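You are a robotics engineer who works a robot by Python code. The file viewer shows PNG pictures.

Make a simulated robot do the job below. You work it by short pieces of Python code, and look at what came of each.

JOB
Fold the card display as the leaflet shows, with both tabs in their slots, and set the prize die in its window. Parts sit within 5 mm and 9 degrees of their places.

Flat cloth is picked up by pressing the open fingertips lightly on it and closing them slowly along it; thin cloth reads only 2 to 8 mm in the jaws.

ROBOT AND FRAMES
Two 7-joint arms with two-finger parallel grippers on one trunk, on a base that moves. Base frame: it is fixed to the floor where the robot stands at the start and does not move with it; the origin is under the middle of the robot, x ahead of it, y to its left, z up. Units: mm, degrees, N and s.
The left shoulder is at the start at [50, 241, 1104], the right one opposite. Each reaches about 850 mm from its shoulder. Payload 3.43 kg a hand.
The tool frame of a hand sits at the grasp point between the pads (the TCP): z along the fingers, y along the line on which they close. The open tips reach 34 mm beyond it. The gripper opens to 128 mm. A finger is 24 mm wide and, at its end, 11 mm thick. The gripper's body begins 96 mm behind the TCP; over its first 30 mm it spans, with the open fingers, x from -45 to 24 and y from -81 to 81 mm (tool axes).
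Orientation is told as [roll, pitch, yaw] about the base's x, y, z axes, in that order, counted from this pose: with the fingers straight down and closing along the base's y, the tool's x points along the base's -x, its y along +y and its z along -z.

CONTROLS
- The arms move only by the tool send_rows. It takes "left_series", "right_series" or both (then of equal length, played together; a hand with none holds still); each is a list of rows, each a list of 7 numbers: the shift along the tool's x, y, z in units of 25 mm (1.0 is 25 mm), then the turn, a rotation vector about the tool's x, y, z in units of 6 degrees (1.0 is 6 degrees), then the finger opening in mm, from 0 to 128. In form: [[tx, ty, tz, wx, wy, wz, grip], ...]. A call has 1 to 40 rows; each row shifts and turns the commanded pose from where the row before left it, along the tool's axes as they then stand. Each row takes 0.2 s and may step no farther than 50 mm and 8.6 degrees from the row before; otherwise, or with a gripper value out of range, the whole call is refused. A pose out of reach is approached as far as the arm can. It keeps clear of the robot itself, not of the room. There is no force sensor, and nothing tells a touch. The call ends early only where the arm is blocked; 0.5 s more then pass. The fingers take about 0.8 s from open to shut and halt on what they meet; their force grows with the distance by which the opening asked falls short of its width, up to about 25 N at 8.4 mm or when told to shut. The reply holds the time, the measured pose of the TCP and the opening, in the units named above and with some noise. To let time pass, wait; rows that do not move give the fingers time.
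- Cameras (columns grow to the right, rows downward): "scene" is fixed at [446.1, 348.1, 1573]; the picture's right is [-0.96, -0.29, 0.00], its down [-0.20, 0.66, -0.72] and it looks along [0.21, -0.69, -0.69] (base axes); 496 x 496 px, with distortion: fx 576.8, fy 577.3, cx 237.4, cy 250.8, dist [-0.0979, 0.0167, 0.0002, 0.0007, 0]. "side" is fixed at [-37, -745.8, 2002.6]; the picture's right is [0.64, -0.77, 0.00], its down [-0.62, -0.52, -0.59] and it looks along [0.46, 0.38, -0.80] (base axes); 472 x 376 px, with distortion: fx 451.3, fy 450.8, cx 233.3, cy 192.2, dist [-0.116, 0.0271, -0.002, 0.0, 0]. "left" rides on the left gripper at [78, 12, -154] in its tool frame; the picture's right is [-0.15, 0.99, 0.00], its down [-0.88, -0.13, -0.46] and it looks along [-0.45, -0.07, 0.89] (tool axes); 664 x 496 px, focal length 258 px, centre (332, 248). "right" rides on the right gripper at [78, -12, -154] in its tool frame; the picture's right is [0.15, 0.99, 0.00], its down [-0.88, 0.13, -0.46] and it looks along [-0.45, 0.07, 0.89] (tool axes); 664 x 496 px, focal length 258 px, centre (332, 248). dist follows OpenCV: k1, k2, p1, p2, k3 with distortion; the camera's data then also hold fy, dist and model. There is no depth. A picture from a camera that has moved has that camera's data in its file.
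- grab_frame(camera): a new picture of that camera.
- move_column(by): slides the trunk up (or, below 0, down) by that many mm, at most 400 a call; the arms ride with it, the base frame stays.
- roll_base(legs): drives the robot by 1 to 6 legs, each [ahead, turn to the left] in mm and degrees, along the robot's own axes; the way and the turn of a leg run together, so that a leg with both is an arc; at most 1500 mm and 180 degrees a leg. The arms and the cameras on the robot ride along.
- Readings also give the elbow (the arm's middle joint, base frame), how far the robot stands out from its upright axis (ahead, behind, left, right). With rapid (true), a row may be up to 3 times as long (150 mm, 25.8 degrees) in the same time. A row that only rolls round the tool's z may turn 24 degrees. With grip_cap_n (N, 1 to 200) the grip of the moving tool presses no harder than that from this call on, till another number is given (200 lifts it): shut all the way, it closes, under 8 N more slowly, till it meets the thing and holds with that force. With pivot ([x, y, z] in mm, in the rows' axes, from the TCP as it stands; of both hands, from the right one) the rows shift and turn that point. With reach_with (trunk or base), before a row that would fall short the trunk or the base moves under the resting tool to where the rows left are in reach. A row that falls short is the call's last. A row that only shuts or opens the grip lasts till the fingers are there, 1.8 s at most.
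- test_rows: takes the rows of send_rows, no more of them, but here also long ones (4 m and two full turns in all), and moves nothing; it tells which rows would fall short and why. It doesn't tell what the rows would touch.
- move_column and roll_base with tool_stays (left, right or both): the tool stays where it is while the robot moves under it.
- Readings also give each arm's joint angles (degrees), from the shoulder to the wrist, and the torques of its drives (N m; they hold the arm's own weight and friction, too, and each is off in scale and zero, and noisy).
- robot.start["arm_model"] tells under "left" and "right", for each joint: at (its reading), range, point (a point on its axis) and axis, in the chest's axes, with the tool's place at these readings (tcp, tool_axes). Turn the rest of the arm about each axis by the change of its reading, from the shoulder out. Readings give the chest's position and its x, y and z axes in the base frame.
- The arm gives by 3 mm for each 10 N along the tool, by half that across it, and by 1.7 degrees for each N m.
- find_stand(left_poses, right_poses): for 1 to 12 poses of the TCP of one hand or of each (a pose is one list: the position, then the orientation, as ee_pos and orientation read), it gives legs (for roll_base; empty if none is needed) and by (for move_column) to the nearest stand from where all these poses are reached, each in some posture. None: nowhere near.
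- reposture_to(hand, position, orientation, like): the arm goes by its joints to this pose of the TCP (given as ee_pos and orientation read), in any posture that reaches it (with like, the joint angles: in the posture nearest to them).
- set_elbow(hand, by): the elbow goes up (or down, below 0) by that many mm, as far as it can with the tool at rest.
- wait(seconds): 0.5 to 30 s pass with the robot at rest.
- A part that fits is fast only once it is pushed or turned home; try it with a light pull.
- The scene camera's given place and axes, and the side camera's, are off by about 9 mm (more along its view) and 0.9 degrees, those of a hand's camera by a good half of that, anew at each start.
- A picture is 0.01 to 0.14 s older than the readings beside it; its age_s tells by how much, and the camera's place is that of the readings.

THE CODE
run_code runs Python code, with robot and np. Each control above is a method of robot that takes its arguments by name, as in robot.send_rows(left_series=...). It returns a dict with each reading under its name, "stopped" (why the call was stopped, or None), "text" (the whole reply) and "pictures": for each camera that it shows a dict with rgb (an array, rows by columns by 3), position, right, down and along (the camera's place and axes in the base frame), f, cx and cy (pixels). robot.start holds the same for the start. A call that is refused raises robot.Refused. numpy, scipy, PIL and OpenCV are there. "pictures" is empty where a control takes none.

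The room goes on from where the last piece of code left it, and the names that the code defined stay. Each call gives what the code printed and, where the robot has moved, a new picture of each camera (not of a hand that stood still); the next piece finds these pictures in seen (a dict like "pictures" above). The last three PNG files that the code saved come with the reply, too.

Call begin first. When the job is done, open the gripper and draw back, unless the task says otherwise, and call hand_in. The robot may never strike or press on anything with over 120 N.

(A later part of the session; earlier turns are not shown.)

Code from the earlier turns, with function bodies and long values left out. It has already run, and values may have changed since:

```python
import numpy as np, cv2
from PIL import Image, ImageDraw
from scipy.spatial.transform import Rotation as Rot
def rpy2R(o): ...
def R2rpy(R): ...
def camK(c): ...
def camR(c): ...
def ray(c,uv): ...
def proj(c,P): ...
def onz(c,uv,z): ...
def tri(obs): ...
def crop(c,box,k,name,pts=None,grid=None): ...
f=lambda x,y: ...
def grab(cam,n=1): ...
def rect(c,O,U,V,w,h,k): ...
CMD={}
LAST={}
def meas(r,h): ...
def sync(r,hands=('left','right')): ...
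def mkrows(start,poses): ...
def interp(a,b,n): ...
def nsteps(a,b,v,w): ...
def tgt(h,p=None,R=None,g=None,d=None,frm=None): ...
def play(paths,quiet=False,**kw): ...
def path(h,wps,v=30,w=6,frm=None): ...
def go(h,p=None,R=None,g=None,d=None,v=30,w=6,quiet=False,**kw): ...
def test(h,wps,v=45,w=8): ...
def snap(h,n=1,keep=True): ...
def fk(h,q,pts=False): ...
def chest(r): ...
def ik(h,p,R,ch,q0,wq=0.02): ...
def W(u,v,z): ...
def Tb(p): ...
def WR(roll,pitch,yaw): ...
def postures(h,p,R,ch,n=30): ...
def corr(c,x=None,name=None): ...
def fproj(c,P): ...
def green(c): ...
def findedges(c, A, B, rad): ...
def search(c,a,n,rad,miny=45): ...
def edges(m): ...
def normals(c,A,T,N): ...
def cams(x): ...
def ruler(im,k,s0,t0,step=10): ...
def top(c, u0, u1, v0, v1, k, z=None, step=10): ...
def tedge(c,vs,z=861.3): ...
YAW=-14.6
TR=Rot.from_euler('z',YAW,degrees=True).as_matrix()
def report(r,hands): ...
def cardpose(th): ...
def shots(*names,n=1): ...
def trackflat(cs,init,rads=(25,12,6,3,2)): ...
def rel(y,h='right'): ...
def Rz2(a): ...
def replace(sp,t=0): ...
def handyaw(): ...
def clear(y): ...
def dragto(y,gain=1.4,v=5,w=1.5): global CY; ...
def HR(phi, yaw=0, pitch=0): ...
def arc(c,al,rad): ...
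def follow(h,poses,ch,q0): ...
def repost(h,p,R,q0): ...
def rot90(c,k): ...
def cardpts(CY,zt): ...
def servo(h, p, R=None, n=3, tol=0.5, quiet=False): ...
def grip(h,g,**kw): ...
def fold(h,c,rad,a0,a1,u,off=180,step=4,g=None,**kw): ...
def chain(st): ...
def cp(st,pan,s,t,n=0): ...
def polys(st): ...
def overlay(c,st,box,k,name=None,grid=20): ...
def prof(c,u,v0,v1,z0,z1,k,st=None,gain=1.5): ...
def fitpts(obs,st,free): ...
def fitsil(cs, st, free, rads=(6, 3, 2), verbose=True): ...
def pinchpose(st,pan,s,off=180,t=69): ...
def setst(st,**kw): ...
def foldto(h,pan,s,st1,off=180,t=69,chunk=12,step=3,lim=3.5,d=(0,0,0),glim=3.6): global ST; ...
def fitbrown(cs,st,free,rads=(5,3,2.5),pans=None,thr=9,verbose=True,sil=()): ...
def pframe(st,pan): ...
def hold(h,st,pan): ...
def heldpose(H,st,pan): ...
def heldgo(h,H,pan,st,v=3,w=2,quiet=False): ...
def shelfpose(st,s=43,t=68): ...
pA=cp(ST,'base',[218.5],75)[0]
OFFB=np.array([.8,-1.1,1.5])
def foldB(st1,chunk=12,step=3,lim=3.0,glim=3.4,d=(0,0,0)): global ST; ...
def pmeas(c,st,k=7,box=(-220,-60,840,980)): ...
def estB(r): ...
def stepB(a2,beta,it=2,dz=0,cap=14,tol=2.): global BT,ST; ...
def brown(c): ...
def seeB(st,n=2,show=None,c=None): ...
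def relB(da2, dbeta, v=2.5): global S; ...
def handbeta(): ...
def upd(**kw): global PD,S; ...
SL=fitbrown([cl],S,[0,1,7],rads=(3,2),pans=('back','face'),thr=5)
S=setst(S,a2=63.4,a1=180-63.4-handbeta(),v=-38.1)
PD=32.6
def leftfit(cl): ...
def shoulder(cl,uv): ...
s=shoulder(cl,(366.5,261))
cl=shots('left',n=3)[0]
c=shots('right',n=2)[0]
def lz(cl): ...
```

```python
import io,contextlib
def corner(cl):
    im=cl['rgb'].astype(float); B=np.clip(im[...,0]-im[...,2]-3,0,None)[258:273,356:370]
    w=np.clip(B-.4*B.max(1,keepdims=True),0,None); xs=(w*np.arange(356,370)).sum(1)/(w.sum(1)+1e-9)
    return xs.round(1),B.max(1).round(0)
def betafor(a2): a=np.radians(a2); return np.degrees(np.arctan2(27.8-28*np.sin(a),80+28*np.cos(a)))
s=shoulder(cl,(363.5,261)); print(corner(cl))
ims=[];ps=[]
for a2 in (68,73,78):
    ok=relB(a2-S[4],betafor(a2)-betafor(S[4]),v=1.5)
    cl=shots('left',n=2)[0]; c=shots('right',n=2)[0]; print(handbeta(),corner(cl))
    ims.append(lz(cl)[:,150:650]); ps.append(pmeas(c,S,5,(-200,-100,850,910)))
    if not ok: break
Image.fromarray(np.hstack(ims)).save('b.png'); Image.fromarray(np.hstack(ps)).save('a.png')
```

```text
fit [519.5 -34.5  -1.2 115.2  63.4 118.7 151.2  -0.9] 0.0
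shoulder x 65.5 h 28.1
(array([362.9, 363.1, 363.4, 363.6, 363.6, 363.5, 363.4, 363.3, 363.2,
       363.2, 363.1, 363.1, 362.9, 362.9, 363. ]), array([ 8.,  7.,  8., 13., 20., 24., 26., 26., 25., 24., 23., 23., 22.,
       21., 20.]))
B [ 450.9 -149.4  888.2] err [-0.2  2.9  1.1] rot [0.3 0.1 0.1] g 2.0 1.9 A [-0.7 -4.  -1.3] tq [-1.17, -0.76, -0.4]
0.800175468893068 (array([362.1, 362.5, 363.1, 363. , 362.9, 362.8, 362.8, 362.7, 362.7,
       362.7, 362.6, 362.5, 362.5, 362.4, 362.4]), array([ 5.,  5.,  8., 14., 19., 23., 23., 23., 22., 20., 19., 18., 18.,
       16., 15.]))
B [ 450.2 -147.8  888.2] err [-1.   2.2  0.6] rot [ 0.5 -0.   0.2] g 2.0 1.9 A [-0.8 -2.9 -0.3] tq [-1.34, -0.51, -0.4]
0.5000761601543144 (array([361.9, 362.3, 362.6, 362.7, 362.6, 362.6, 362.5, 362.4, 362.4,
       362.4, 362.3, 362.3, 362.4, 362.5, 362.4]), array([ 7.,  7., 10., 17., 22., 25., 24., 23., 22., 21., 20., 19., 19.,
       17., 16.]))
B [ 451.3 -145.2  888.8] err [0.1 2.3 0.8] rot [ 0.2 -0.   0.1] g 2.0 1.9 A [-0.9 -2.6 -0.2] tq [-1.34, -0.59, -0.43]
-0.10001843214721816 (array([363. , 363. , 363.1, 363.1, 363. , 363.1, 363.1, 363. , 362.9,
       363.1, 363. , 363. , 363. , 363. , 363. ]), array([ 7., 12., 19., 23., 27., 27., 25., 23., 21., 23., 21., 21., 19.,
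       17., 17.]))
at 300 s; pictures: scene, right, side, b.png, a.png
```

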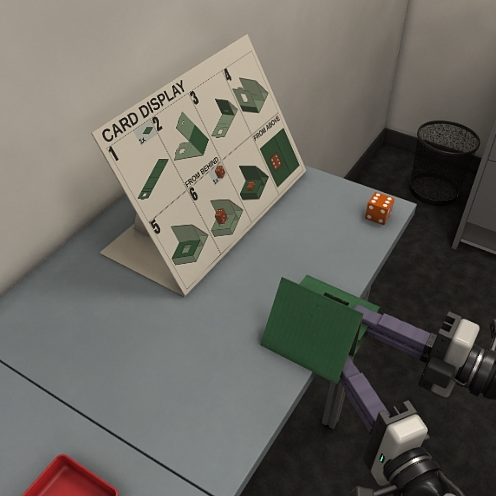

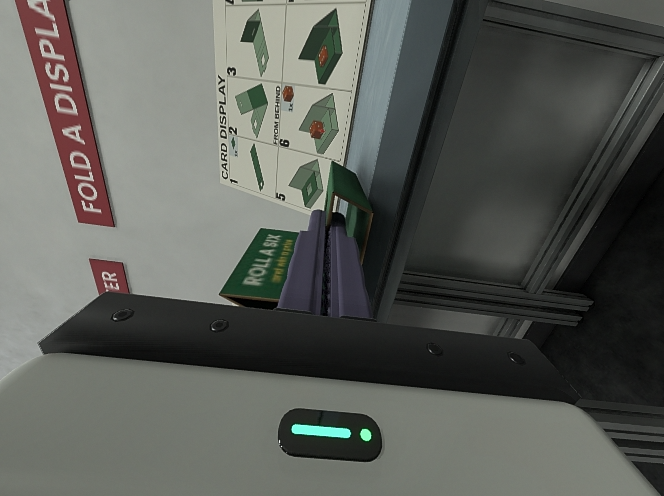

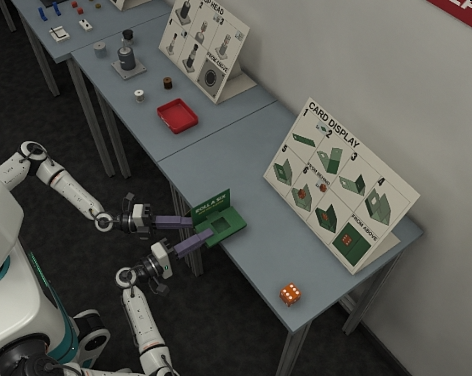

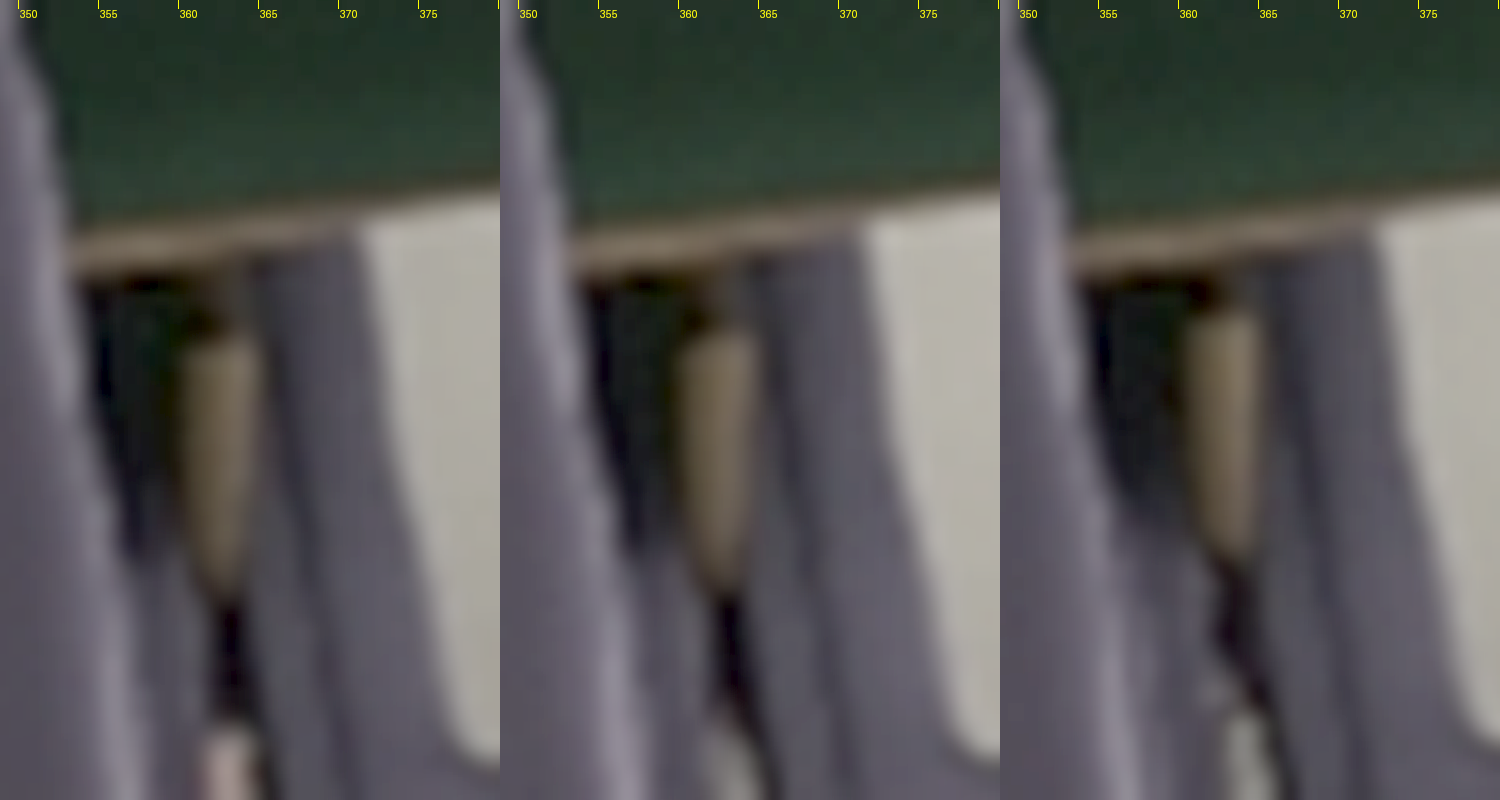

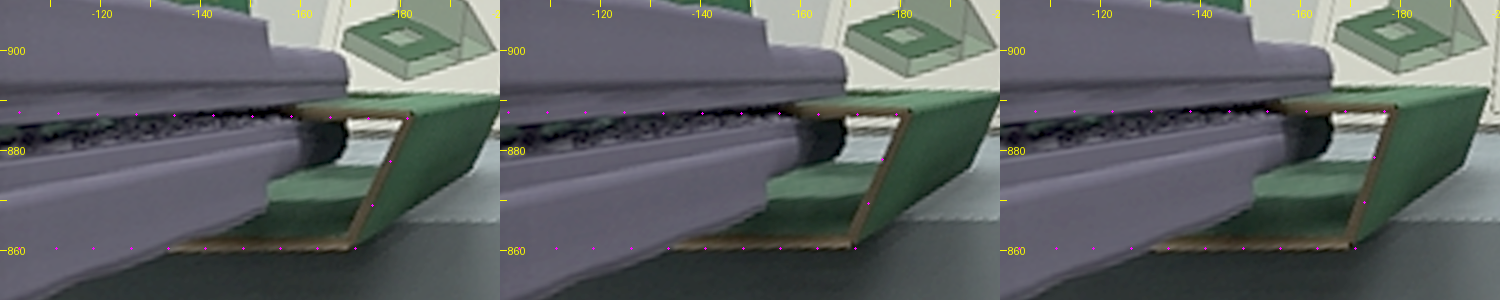

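```python
def frontang(c):
    k=6; im=rect(c,W(S[0]-67.5,-150,900),-TR[:,1],np.array([0,0,-1.]),45,50,k).astype(float)
    B=np.clip(im[...,0]-im[...,2]-4,0,None)*(im[...,0]>im[...,1]+1)*(im.mean(2)<150)
    zs=np.arange(867,883,1.);vs=[]
    for z in zs:
        b=B[int((900-z)*k)];w=np.clip(b-.5*b.max(),0,None);vs.append(-150-(w*np.arange(len(w))).sum()/w.sum()/k)
    m,b=np.polyfit(zs-861.5,vs,1); return 90+np.degrees(np.arctan(m)),b
print(frontang(c))
ims=[];ps=[]
for i in range(3):
    a,b=frontang(c); S=setst(S,a2=a,a1=180-a-betafor(a))
    a2=min(a+6,90)
    ok=relB(a2-S[4],betafor(a2)-betafor(S[4]),v=1.5)
    cl=shots('left',n=2)[0]; c=shots('right',n=2)[0]; print(frontang(c),handbeta(),corner(cl)[0][3:8])
    ims.append(lz(cl)[:,150:650]); ps.append(pmeas(c,S,5,(-200,-100,850,910)))
    if not ok: break
Image.fromarray(np.hstack(ims)).save('b.png'); Image.fromarray(np.hstack(ps)).save('a.png')
```

```text
(np.float64(70.00316230298334), np.float64(-169.27316468441944))
B [ 451.9 -143.1  888.7] err [0.6 1.7 0.2] rot [ 0.1 -0.  -0. ] g 2.0 1.9 A [-0.3 -1.4  0.6] tq [-1.16, -0.18, -0.31]
(np.float64(74.53602998087268), np.float64(-169.13400938889612)) -0.8002059387767978 [362.7 362.6 362.6 362.7 362.8]
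B [ 451.1 -140.5  889.2] err [-0.3  1.4  0.3] rot [0.2 0.1 0. ] g 2.0 2.0 A [-0.1 -1.1  0.7] tq [-1.25, -0.23, -0.36]
(np.float64(78.85465743282279), np.float64(-167.80015539663563)) -1.1002412417902108 [362.8 362.9 362.9 363.  363. ]
B [ 451.2 -138.4  888.2] err [-0.2  0.6 -1. ] rot [ 0.3  0.2 -0.1] g 2.0 2.0 A [ 0.3 -1.  -0.5] tq [-1.16, 0.51, -0.41]
(np.float64(79.36228364010569), np.float64(-168.2567735582615)) -1.3003345791273477 [363.  362.9 362.9 362.9 363.1]
at 302 s; pictures: scene, right, side, b.png, a.png
```

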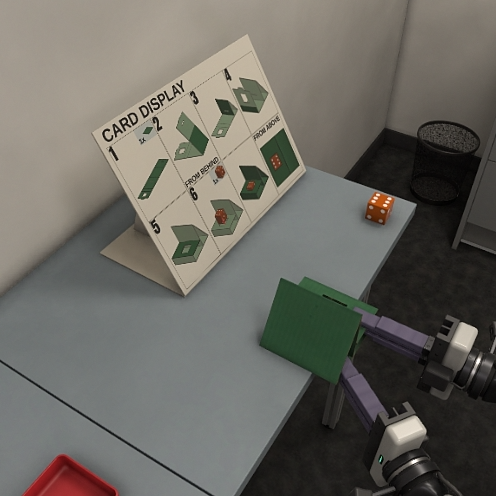

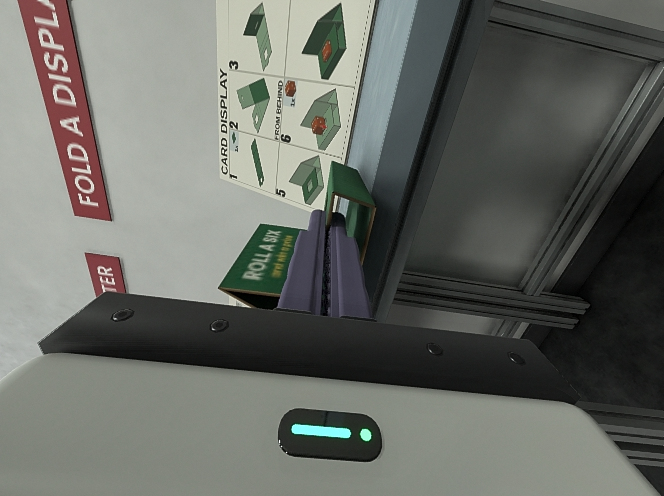

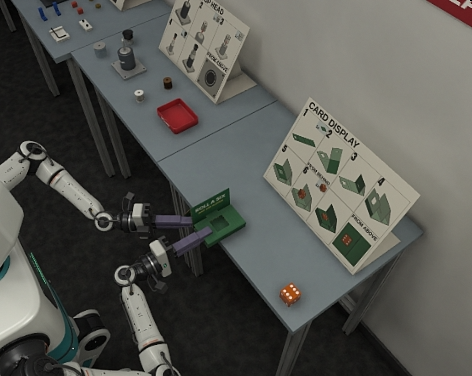

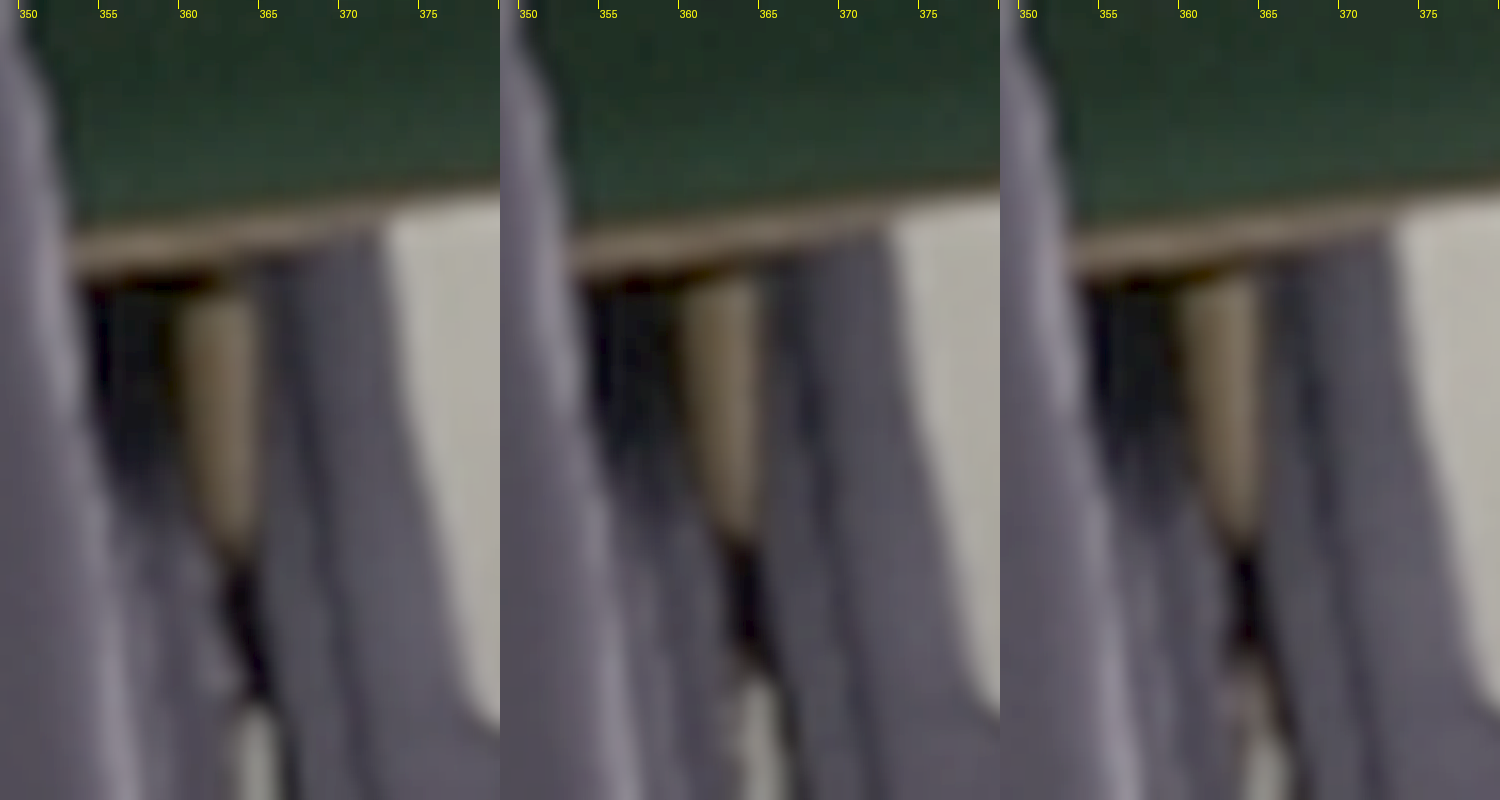

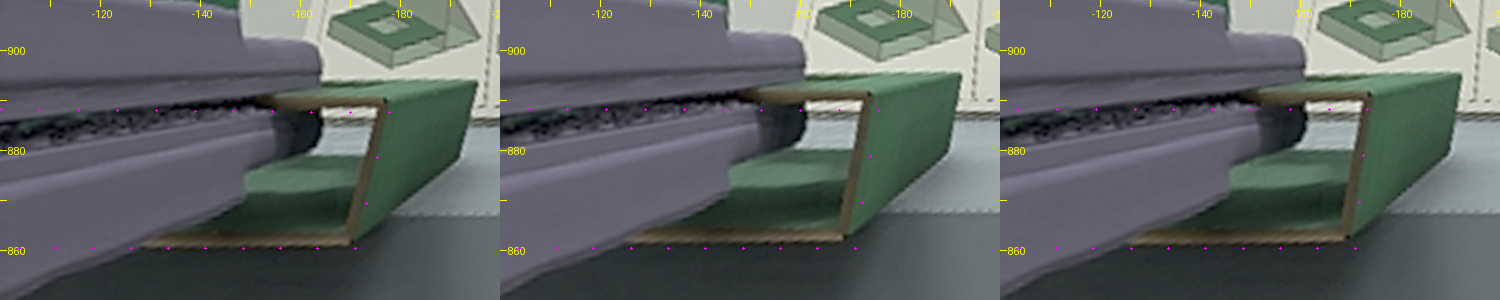

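```python
ims=[];ps=[]
for i in range(7):
    r=go('right',d=W(0.04,2,0.1),v=1,quiet=True)
    cl=shots('left',n=1)[0]; c=shots('right',n=2)[0]; a,b=frontang(c)
    print(i,'a2 %.1f c2 %.1f'%(a,b),'B',Tb(meas(r,'right')[0]),'err',Tb(meas(r,'right')[0]-CMD['right'][0])+OFFB,'A',Tb(meas(r,'left')[0]-pA),'tq',r['right_joint torques'][4:],r['right_grip_width'],round(handbeta(),1),corner(cl)[0][4:6])
    ims.append(lz(cl)[:,150:650]); ps.append(pmeas(c,S,5,(-200,-100,850,910)))
    if a>89 or r['right_joint torques'][5]>3.2: break
Image.fromarray(np.hstack(ims[-3:])).save('b.png'); Image.fromarray(np.hstack(ps[-3:])).save('a.png')
```

```text
0 a2 80.0 c2 -165.8 B [ 450.9 -138.4  889.3] err [-0.5 -1.4  0. ] A [ 0.1  1.  -0.2] tq [-1.11, 1.1, -0.36] 2.0 -1.2 [362.9 363. ]
1 a2 83.6 c2 -165.4 B [ 451.1 -136.1  889.9] err [-0.4 -1.1  0.5] A [ 0.1  1.4 -0.2] tq [-1.08, 1.3, -0.27] 2.0 -1.3 [363.  363.1]
2 a2 86.1 c2 -165.1 B [ 452.7 -134.   890.8] err [ 1.2 -1.   1.3] A [-0.4  2.8  0.3] tq [-1.3, 1.3, -0.27] 2.0 -1.4 [363.5 363.6]
3 a2 90.0 c2 -164.8 B [ 451.  -129.6  890.4] err [-0.5  1.4  0.8] A [-0.5  3.   0.4] tq [-1.26, 1.39, -0.27] 2.0 -1.4 [363.5 363.6]
at 306 s; pictures: scene, right, side, b.png, a.png
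```

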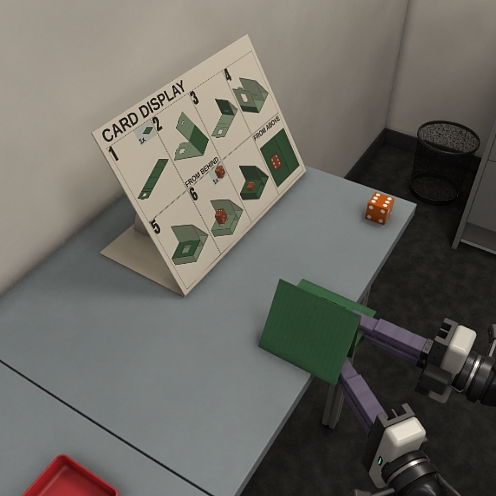

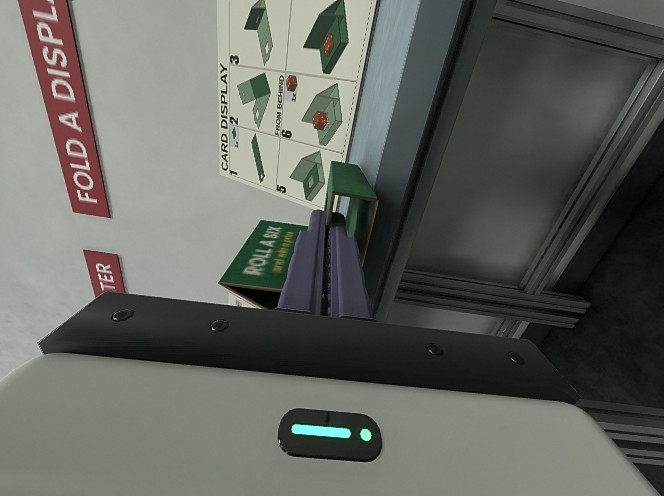

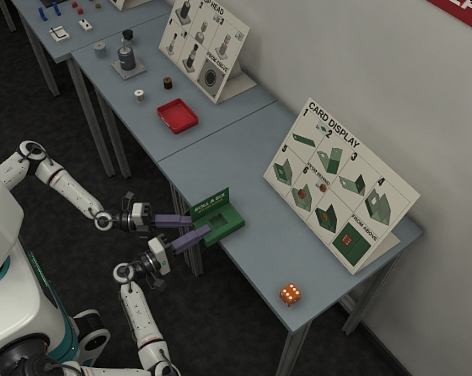

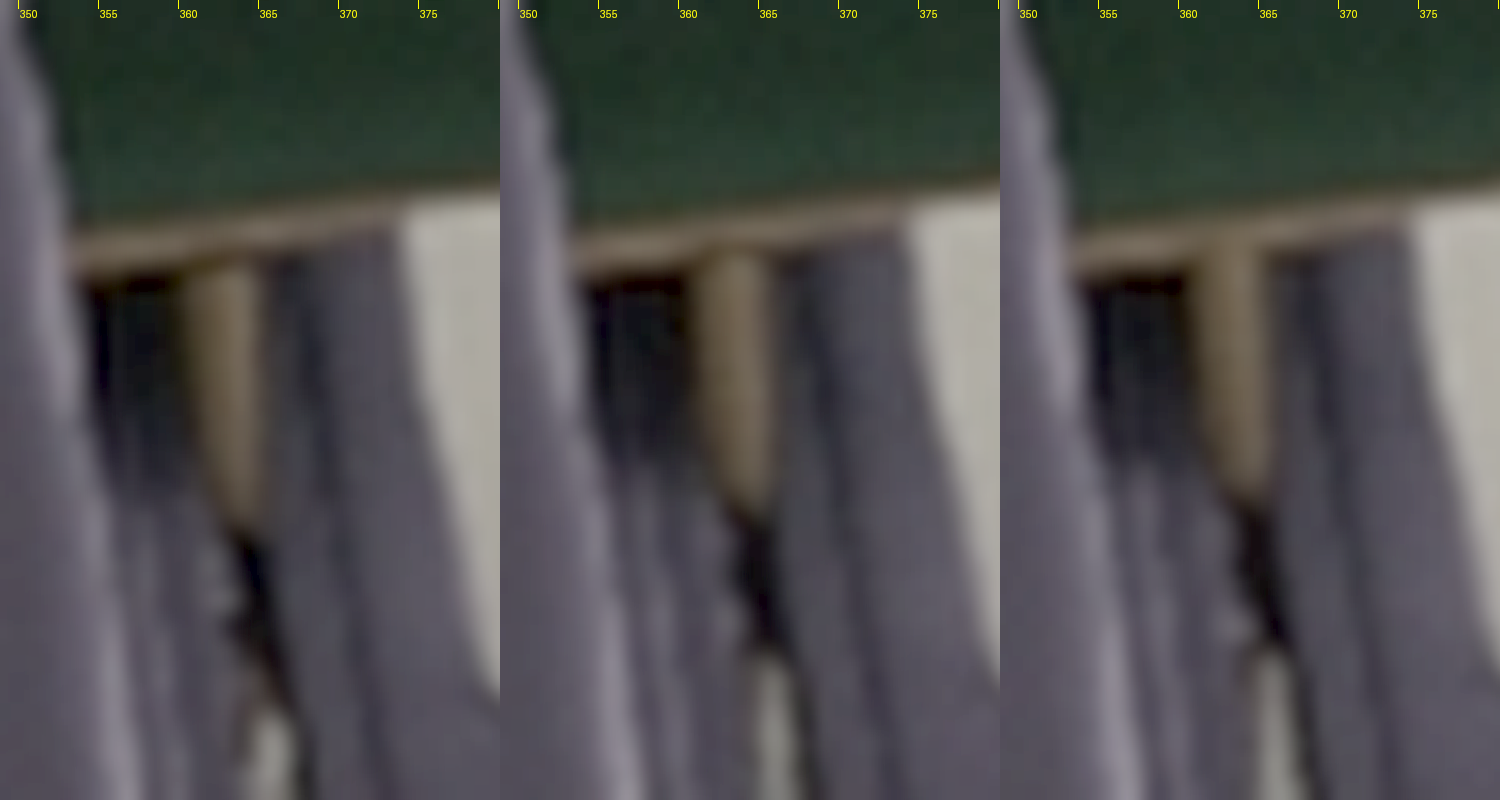

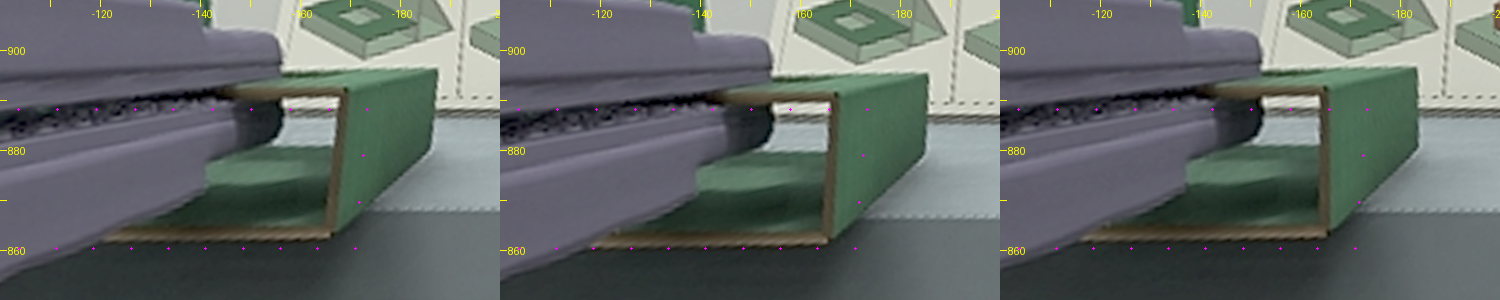

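```python
ps=[]
def look(tag,r):
    c=shots('right',n=2)[0]; a,b=frontang(c)
    print(tag,'a2 %.1f c2 %.1f'%(a,b),'B',Tb(meas(r,'right')[0]),'A',Tb(meas(r,'left')[0]-pA),'tq',r['right_joint torques'][4:],r['right_grip_width'])
    ps.append(pmeas(c,S,5,(-200,-100,850,910)))
r=go('right',d=W(0,1.5,0),v=1,quiet=True); r=robot.wait(seconds=1); look('home',r)
r=grip('right',9); look('loose',r)
r=robot.wait(seconds=3); look('later',r)
Image.fromarray(np.hstack(ps)).save('a.png')
```

```text
home a2 90.9 c2 -164.6 B [ 452.3 -130.7  889.6] A [0.8 4.4 1.6] tq [-1.19, 1.38, -0.25] 2.0
right T [ 450.8 -128.1  890.6] grip 8.2 err [-1.5  2.5 -0.5] rot [ 0.1 -0.   0.2] q [42, 16, -80, 103, -45, -82, -5]
loose a2 89.6 c2 -166.8 B [ 450.8 -128.1  890.6] A [ 0.7 -0.2  0.1] tq [-1.29, 0.06, -0.24] 8.2
later a2 89.5 c2 -166.9 B [ 451.2 -128.8  892.6] A [ 0.7 -0.3  0.1] tq [-1.23, 0.21, -0.23] 8.1
at 312 s; pictures: scene, right, side, a.png
```

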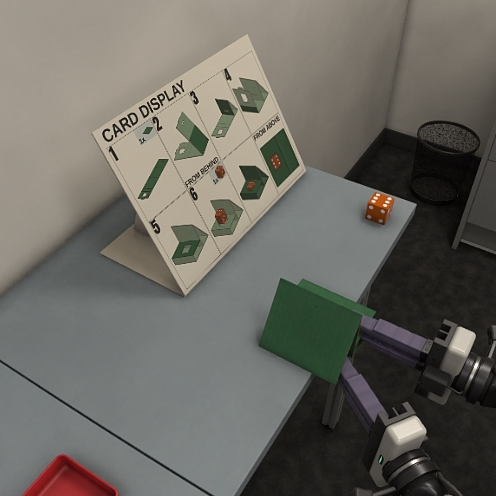

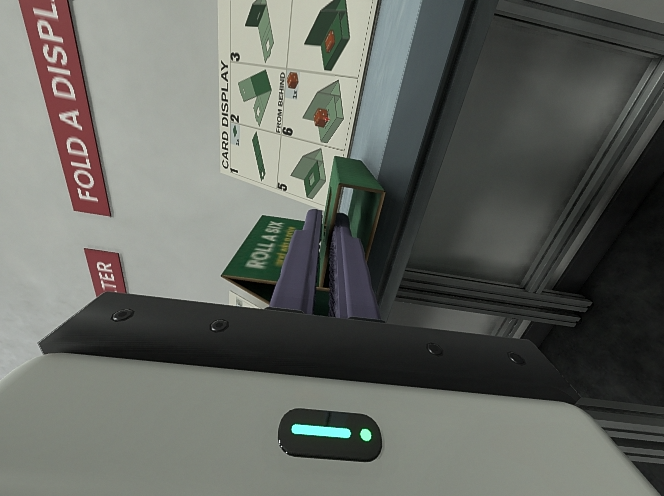

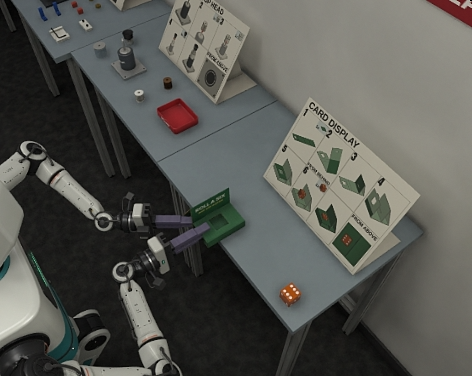

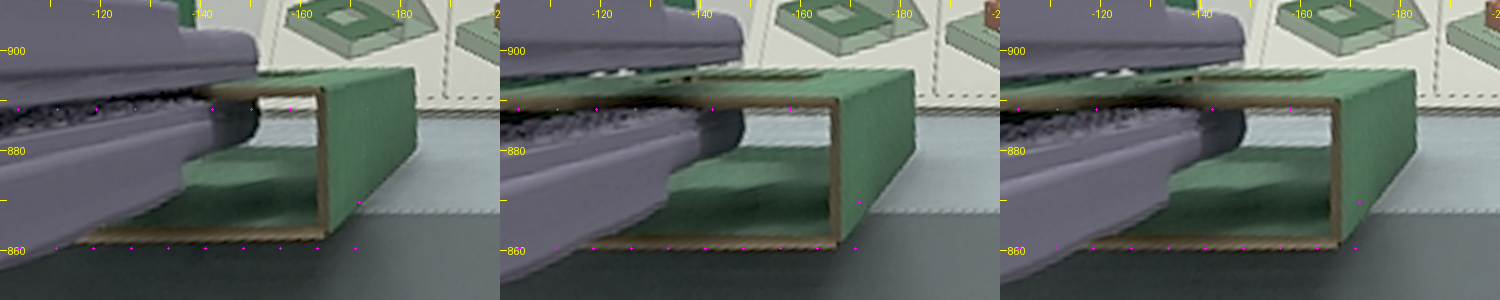

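```python
grip('right',15)
go('right',CMD['right'][0]-60*CMD['right'][1][:,2],v=8)
grip('left',11)
go('left',CMD['left'][0]-65*CMD['left'][1][:,2],v=8)
go('left',d=W(-10,90,60),v=20,quiet=True)
go('right',W(415,-120,850),HR(90,-1),g=110,v=15)
c=shots('right',n=3)[0]
S=np.array([521.6,-35,-1.25,90,90,118.7,151.2,0]); 
Image.fromarray(prof(c,455,-200,-10,845,975,7,None)).save('a.png')
```

```text
right T [ 451.1 -128.8  892.7] grip 15.1 err [-1.2  1.8  1.6] rot [ 0.1 -0.   0.2] q [42, 16, -80, 103, -45, -82, -5]
right T [ 391.3 -128.3  891.8] grip 15.1 err [-1.1  1.   0.7] rot [ 0.1 -0.   0.2] q [37, 17, -84, 112, -51, -89, -9]
left T [445.2 -53.7 859.9] grip 10.7 err [0.1 0.5 0.5] rot [-0.  -0.1  0.1] q [59, 44, -100, 106, -62, -41, 36]
left T [394.3 -16.1 860.7] grip 10.7 err [ 1.7 -0.2  1.6] rot [-0.  -0.1  0.1] q [56, 54, -103, 116, -68, -44, 37]
right T [ 413.  -117.9  851.5] grip 110.1 err [-2.   2.1  1.5] rot [-0.1  0.1  0.2] q [53, 14, -103, 102, -39, -96, -79]
at 323 s; pictures: scene, right, left, side, a.png
```

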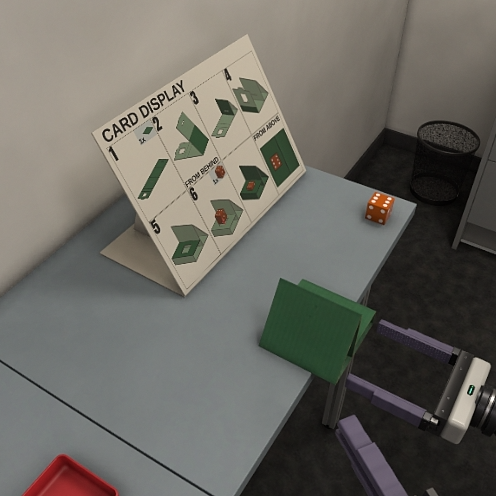

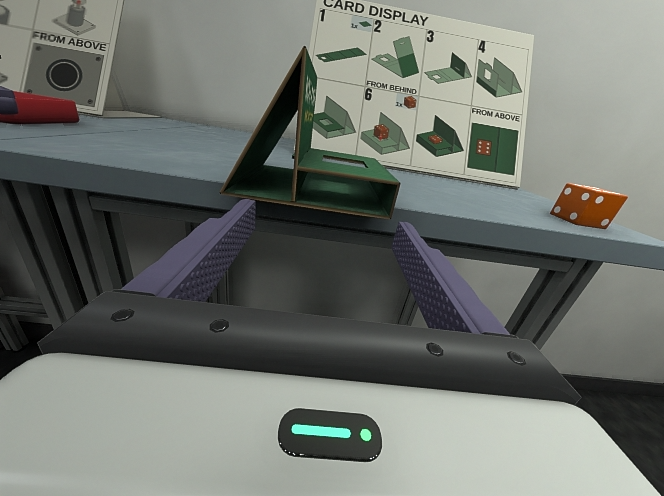

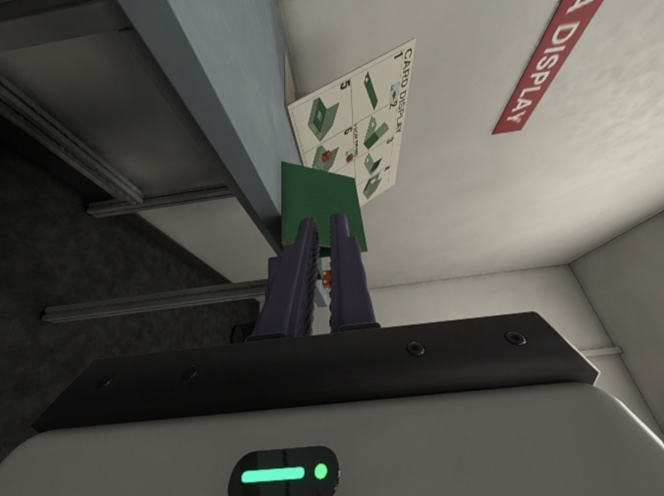

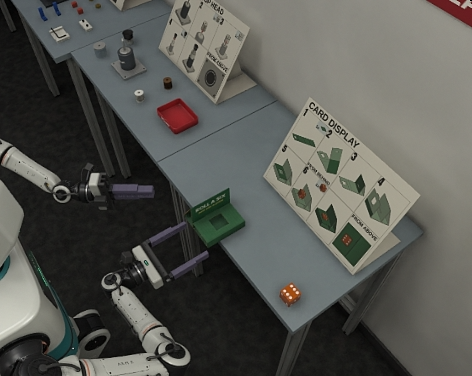

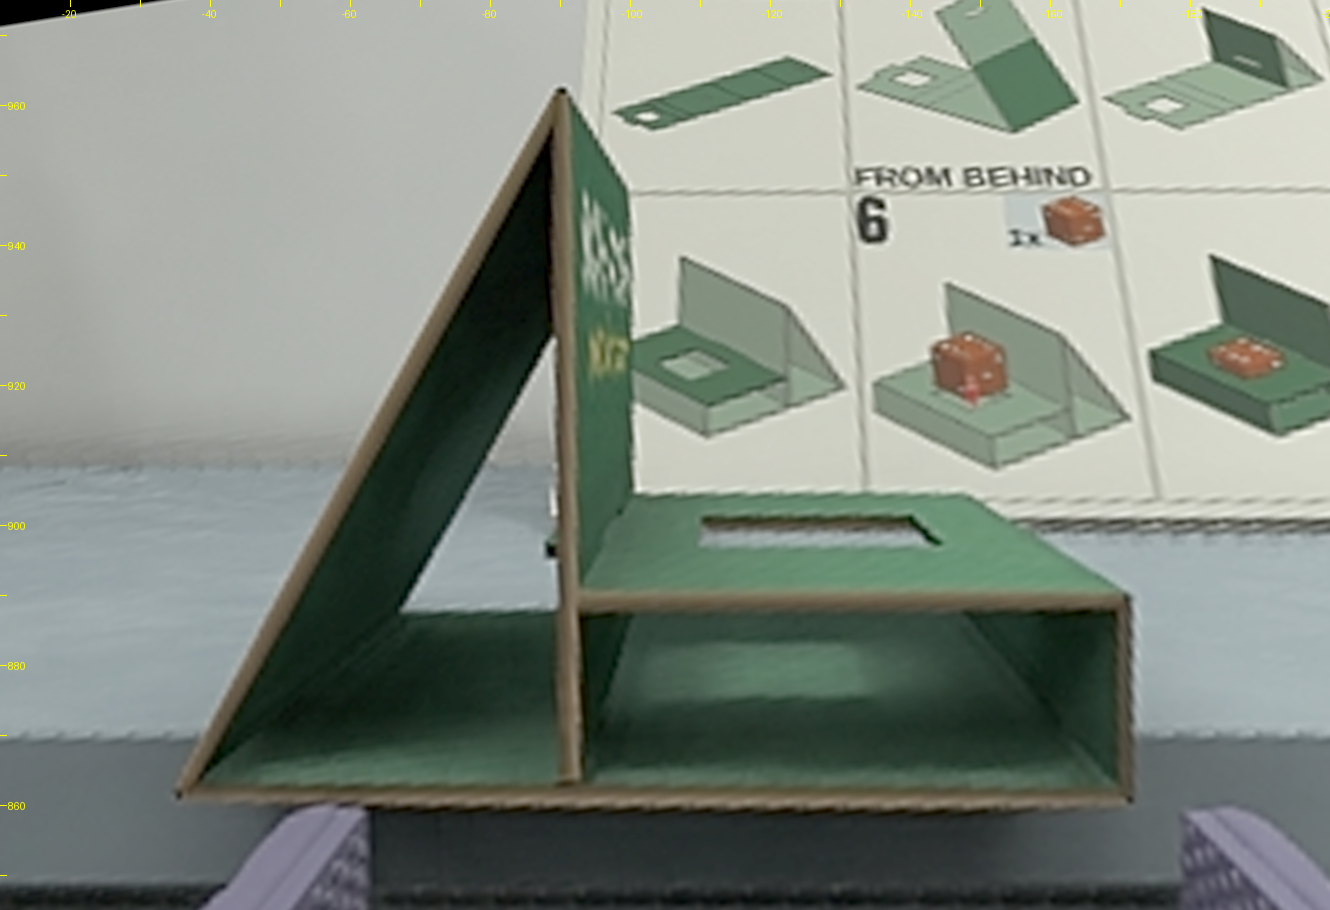

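```python
go('right',W(395,-150,880),g=60,v=20,quiet=True)
play({'right':path('right',[tgt('right',W(390,-330,1000),HR(180),60)],v=25),'left':path('left',[tgt('left',W(390,130,1000),HR(0),60)],v=25)})
r=robot.move_column(by=80); LAST['r']=r; sync(r)
repost('left',W(310,200,1090),WR(0,0,0),[108,60,-85,112,105,-106,55])
repost('right',W(310,-340,1090),WR(0,0,0),[115,51,-95,109,110,-97,58])
print(Tb(LAST['r']['chest position']))
```

```text
right T [ 389.8 -327.8 1000. ] grip 59.6 err [-0.2  2.2  0. ] rot [-0.2  0.4  0.4] q [45, 63, -71, 143, -29, -76, -2]
left T [ 391.9  130.4 1000.6] grip 60.2 err [1.9 0.4 0.6] rot [-0.3  0.   0. ] q [67, 68, -96, 143, -29, -77, 10]
ik [ 107.2   62.6  -85.2  107.9  104.1 -106.4   47.8] 0.0014211842680137803
left T [ 310.9  200.6 1090.5] grip 60.2 err [0. 0. 0.] rot [0. 0. 0.] q [102, 63, -79, 108, 102, -108, 48]
miss [0.9 0.6 0.5]
ik [115.   51.8 -95.8 109.2 109.2 -98.   57.8] 0.00012169025901261406
right T [ 308.8 -340.5 1090.1] grip 59.6 err [0. 0. 0.] rot [0. 0. 0.] q [111, 52, -90, 109, 108, -101, 59]
miss [-1.2 -0.5  0.1]
[-100.4 -107.5 1189.6]
at 337 s; pictures: scene, right, left, side
```

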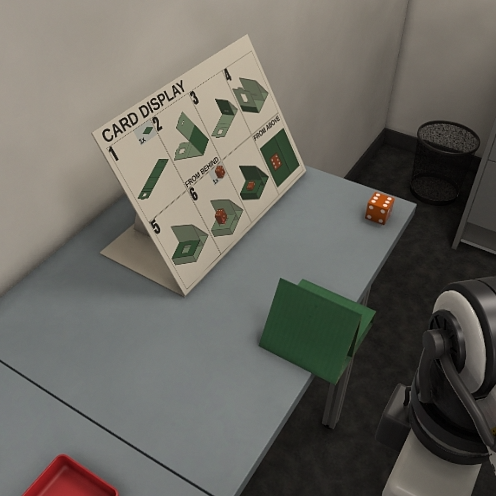

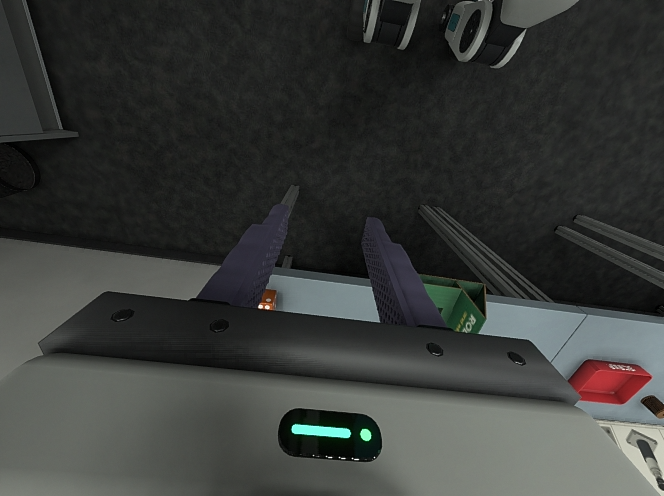

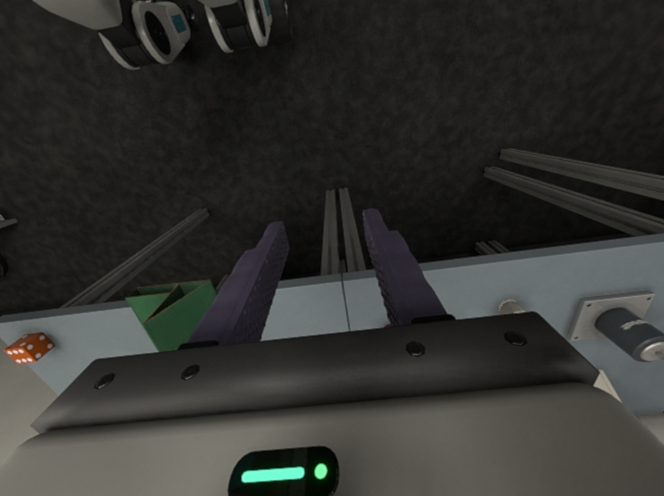

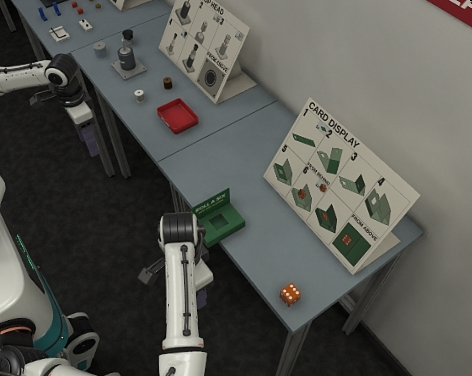

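```python
r=LAST['r']; b=np.array(r['robot x, y, heading']); cur=Tb([b[0],b[1],0])
d=np.array([180,0])-cur[:2]; ang=np.degrees(np.arctan2(d[1],d[0]))
r=robot.roll_base(legs=[[0,float(ang+YAW-b[2])],[float(np.linalg.norm(d)),0],[0,-float(ang)]]); print(r['stopped']); sync(r); LAST['r']=r
b=np.array(r['robot x, y, heading']); print(Tb([b[0],b[1],0]),b[2]); report(r,['left','right'])
t=tgt('left',W(480,440,1085),WR(0,0,20)); s=test('left',[t]); print(s)
if s.startswith('every'): play({'left':path('left',[t])})
t=tgt('right',W(725,-270,995),WR(0,0,0),128); s=test('right',[t]); print(s)
if s.startswith('every'):
    play({'right':path('right',[t],v=20)})
    c=shots('right',n=3)[0]
    O_=np.array([861,-276.9,1127.5])
    Image.fromarray(c['rgb'][::-1,::-1]).crop((140,170,560,420)).resize((1470,875),Image.LANCZOS).save('a.png')
```

```text
None
[177.1  -0.6   0. ] -14.6
left T [ 591.8  309.2 1089.2] grip 60.2 err [0. 0. 0.] rot [0. 0. 0.] q [105, 63, -83, 108, 103, -107, 48]
right T [ 591.6 -230.9 1089.8] grip 59.6 err [0. 0. 0.] rot [0. 0. 0.] q [112, 52, -92, 109, 108, -100, 58]
every row is in reach
left T [ 478.2  438.5 1087.1] grip 60.2 err [-1.8 -1.5  2.1] rot [ 0.  -0.3 -0.1] q [106, 94, -78, 120, 104, -114, 49]
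every row is in reach
right T [ 724.8 -270.6  995.4] grip 127.6 err [-0.2 -0.6  0.4] rot [ 0.1  0.2 -0.1] q [99, 42, -97, 78, 97, -90, 36]
at 346 s; pictures: scene, right, left, side, a.png
```

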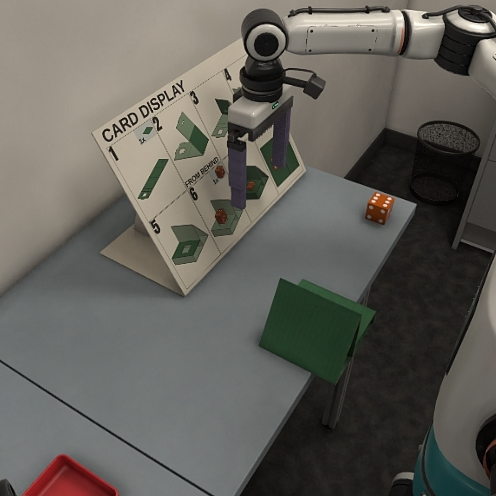

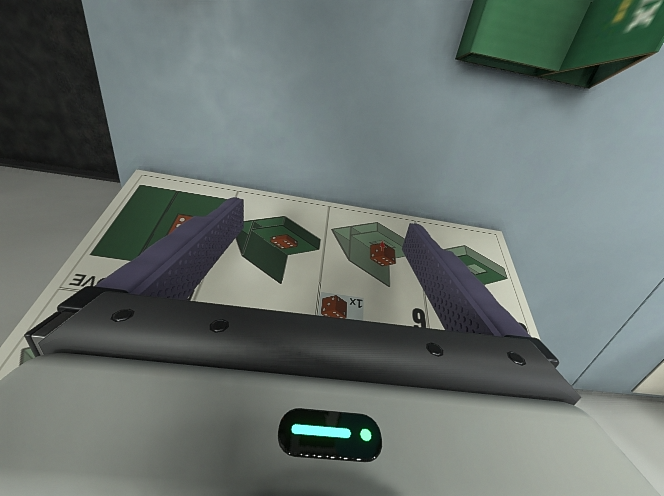

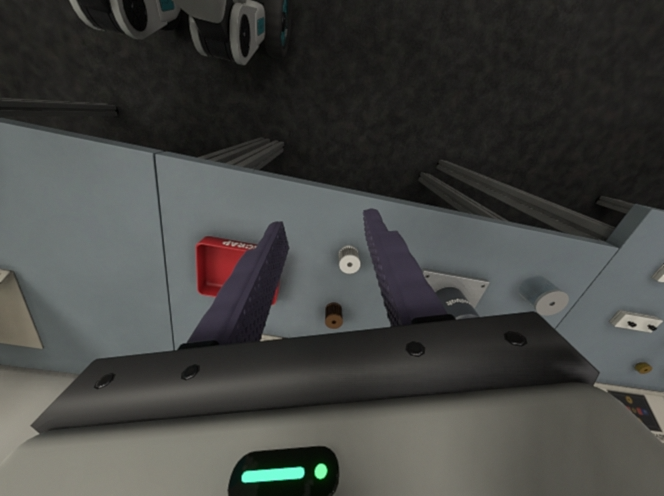

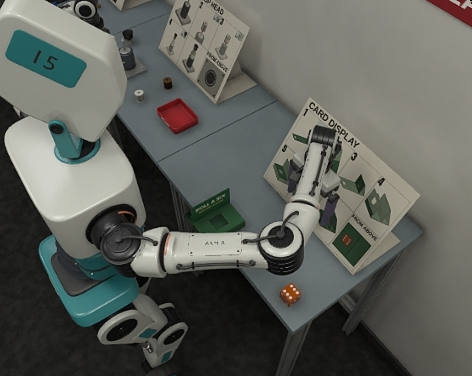

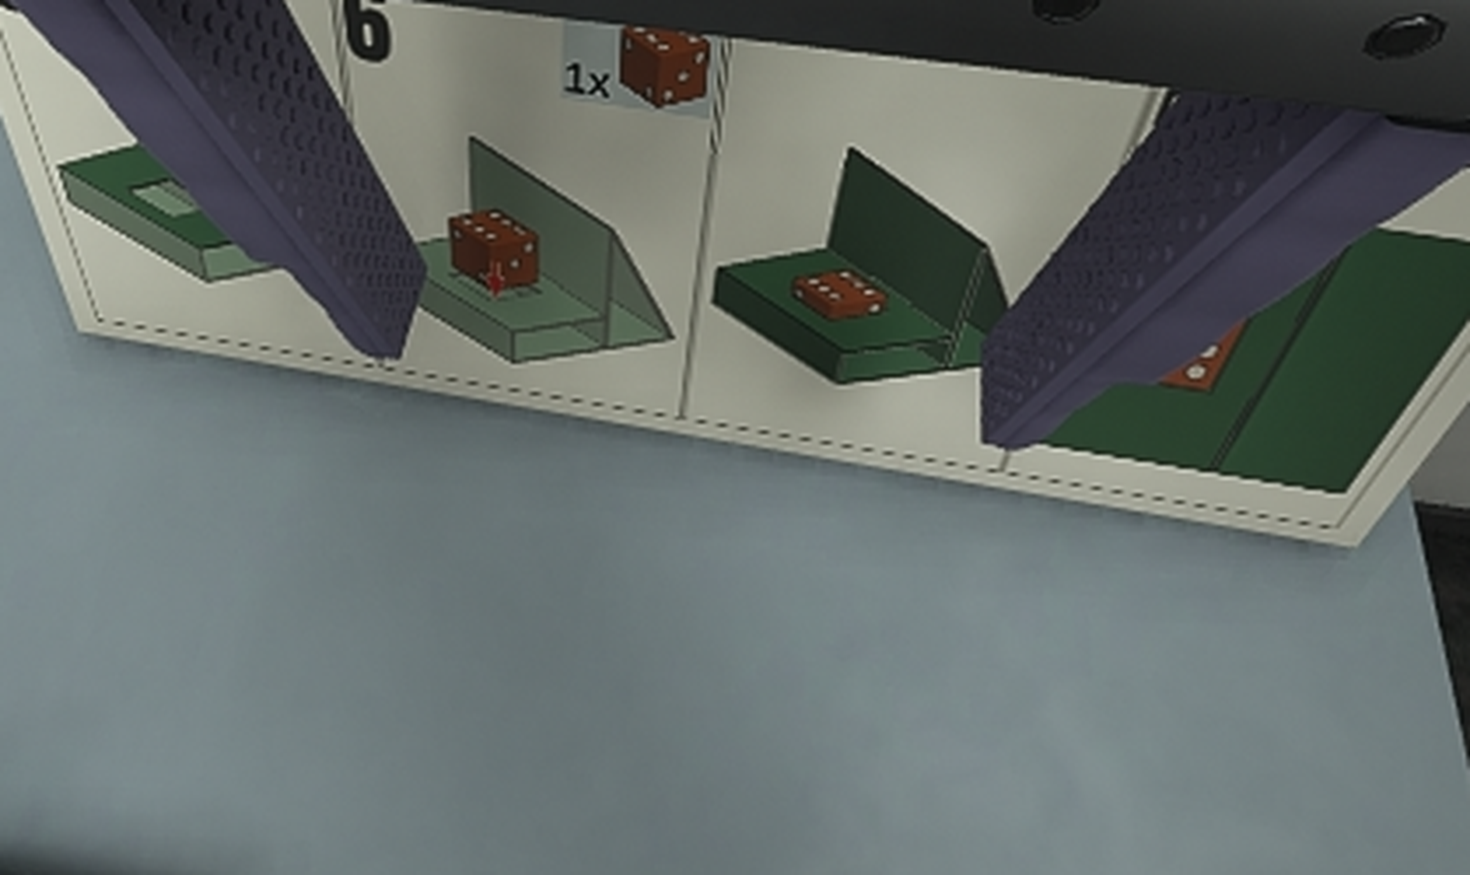

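```python
S=np.array([521.6,-35.5,-1.25,90,90,118.7,151.2,0])
wc=Tb(cp(S,'shelf',[37.75],0)[0]); print(wc)
wp=[tgt('right',W(600,-200,1020),WR(0,0,40),60),tgt('right',W(wc[0],wc[1],1015),WR(0,0,88.75),60),tgt('right',W(wc[0],wc[1],950),WR(0,0,88.75),60)]
print(test('right',wp+[tgt('right',W(wc[0],wc[1],912),WR(0,0,88.75),60),tgt('right',W(595,-60,912),WR(0,0,88.75),60),tgt('right',W(595,-60,912),WR(0,0,0),60),tgt('right',W(600,42,912),WR(0,0,0),60),tgt('right',W(687,42,912),WR(0,0,0),60)]))
play({'right':path('right',wp,v=18)})
cs=shots('right','scene',n=2)
overlay(cs[0],S,(200,120,470,330),5,'a.png');
```

```text
[ 519.5 -130.   889.5]
every row is in reach
right T [ 519.1 -130.6  949.9] grip 60.2 err [-0.5 -0.5 -0.1] rot [-0.1  0.1 -0.3] q [95, 41, -96, 127, 91, -85, -3]
at 351 s; pictures: scene, right, side, a.png
```

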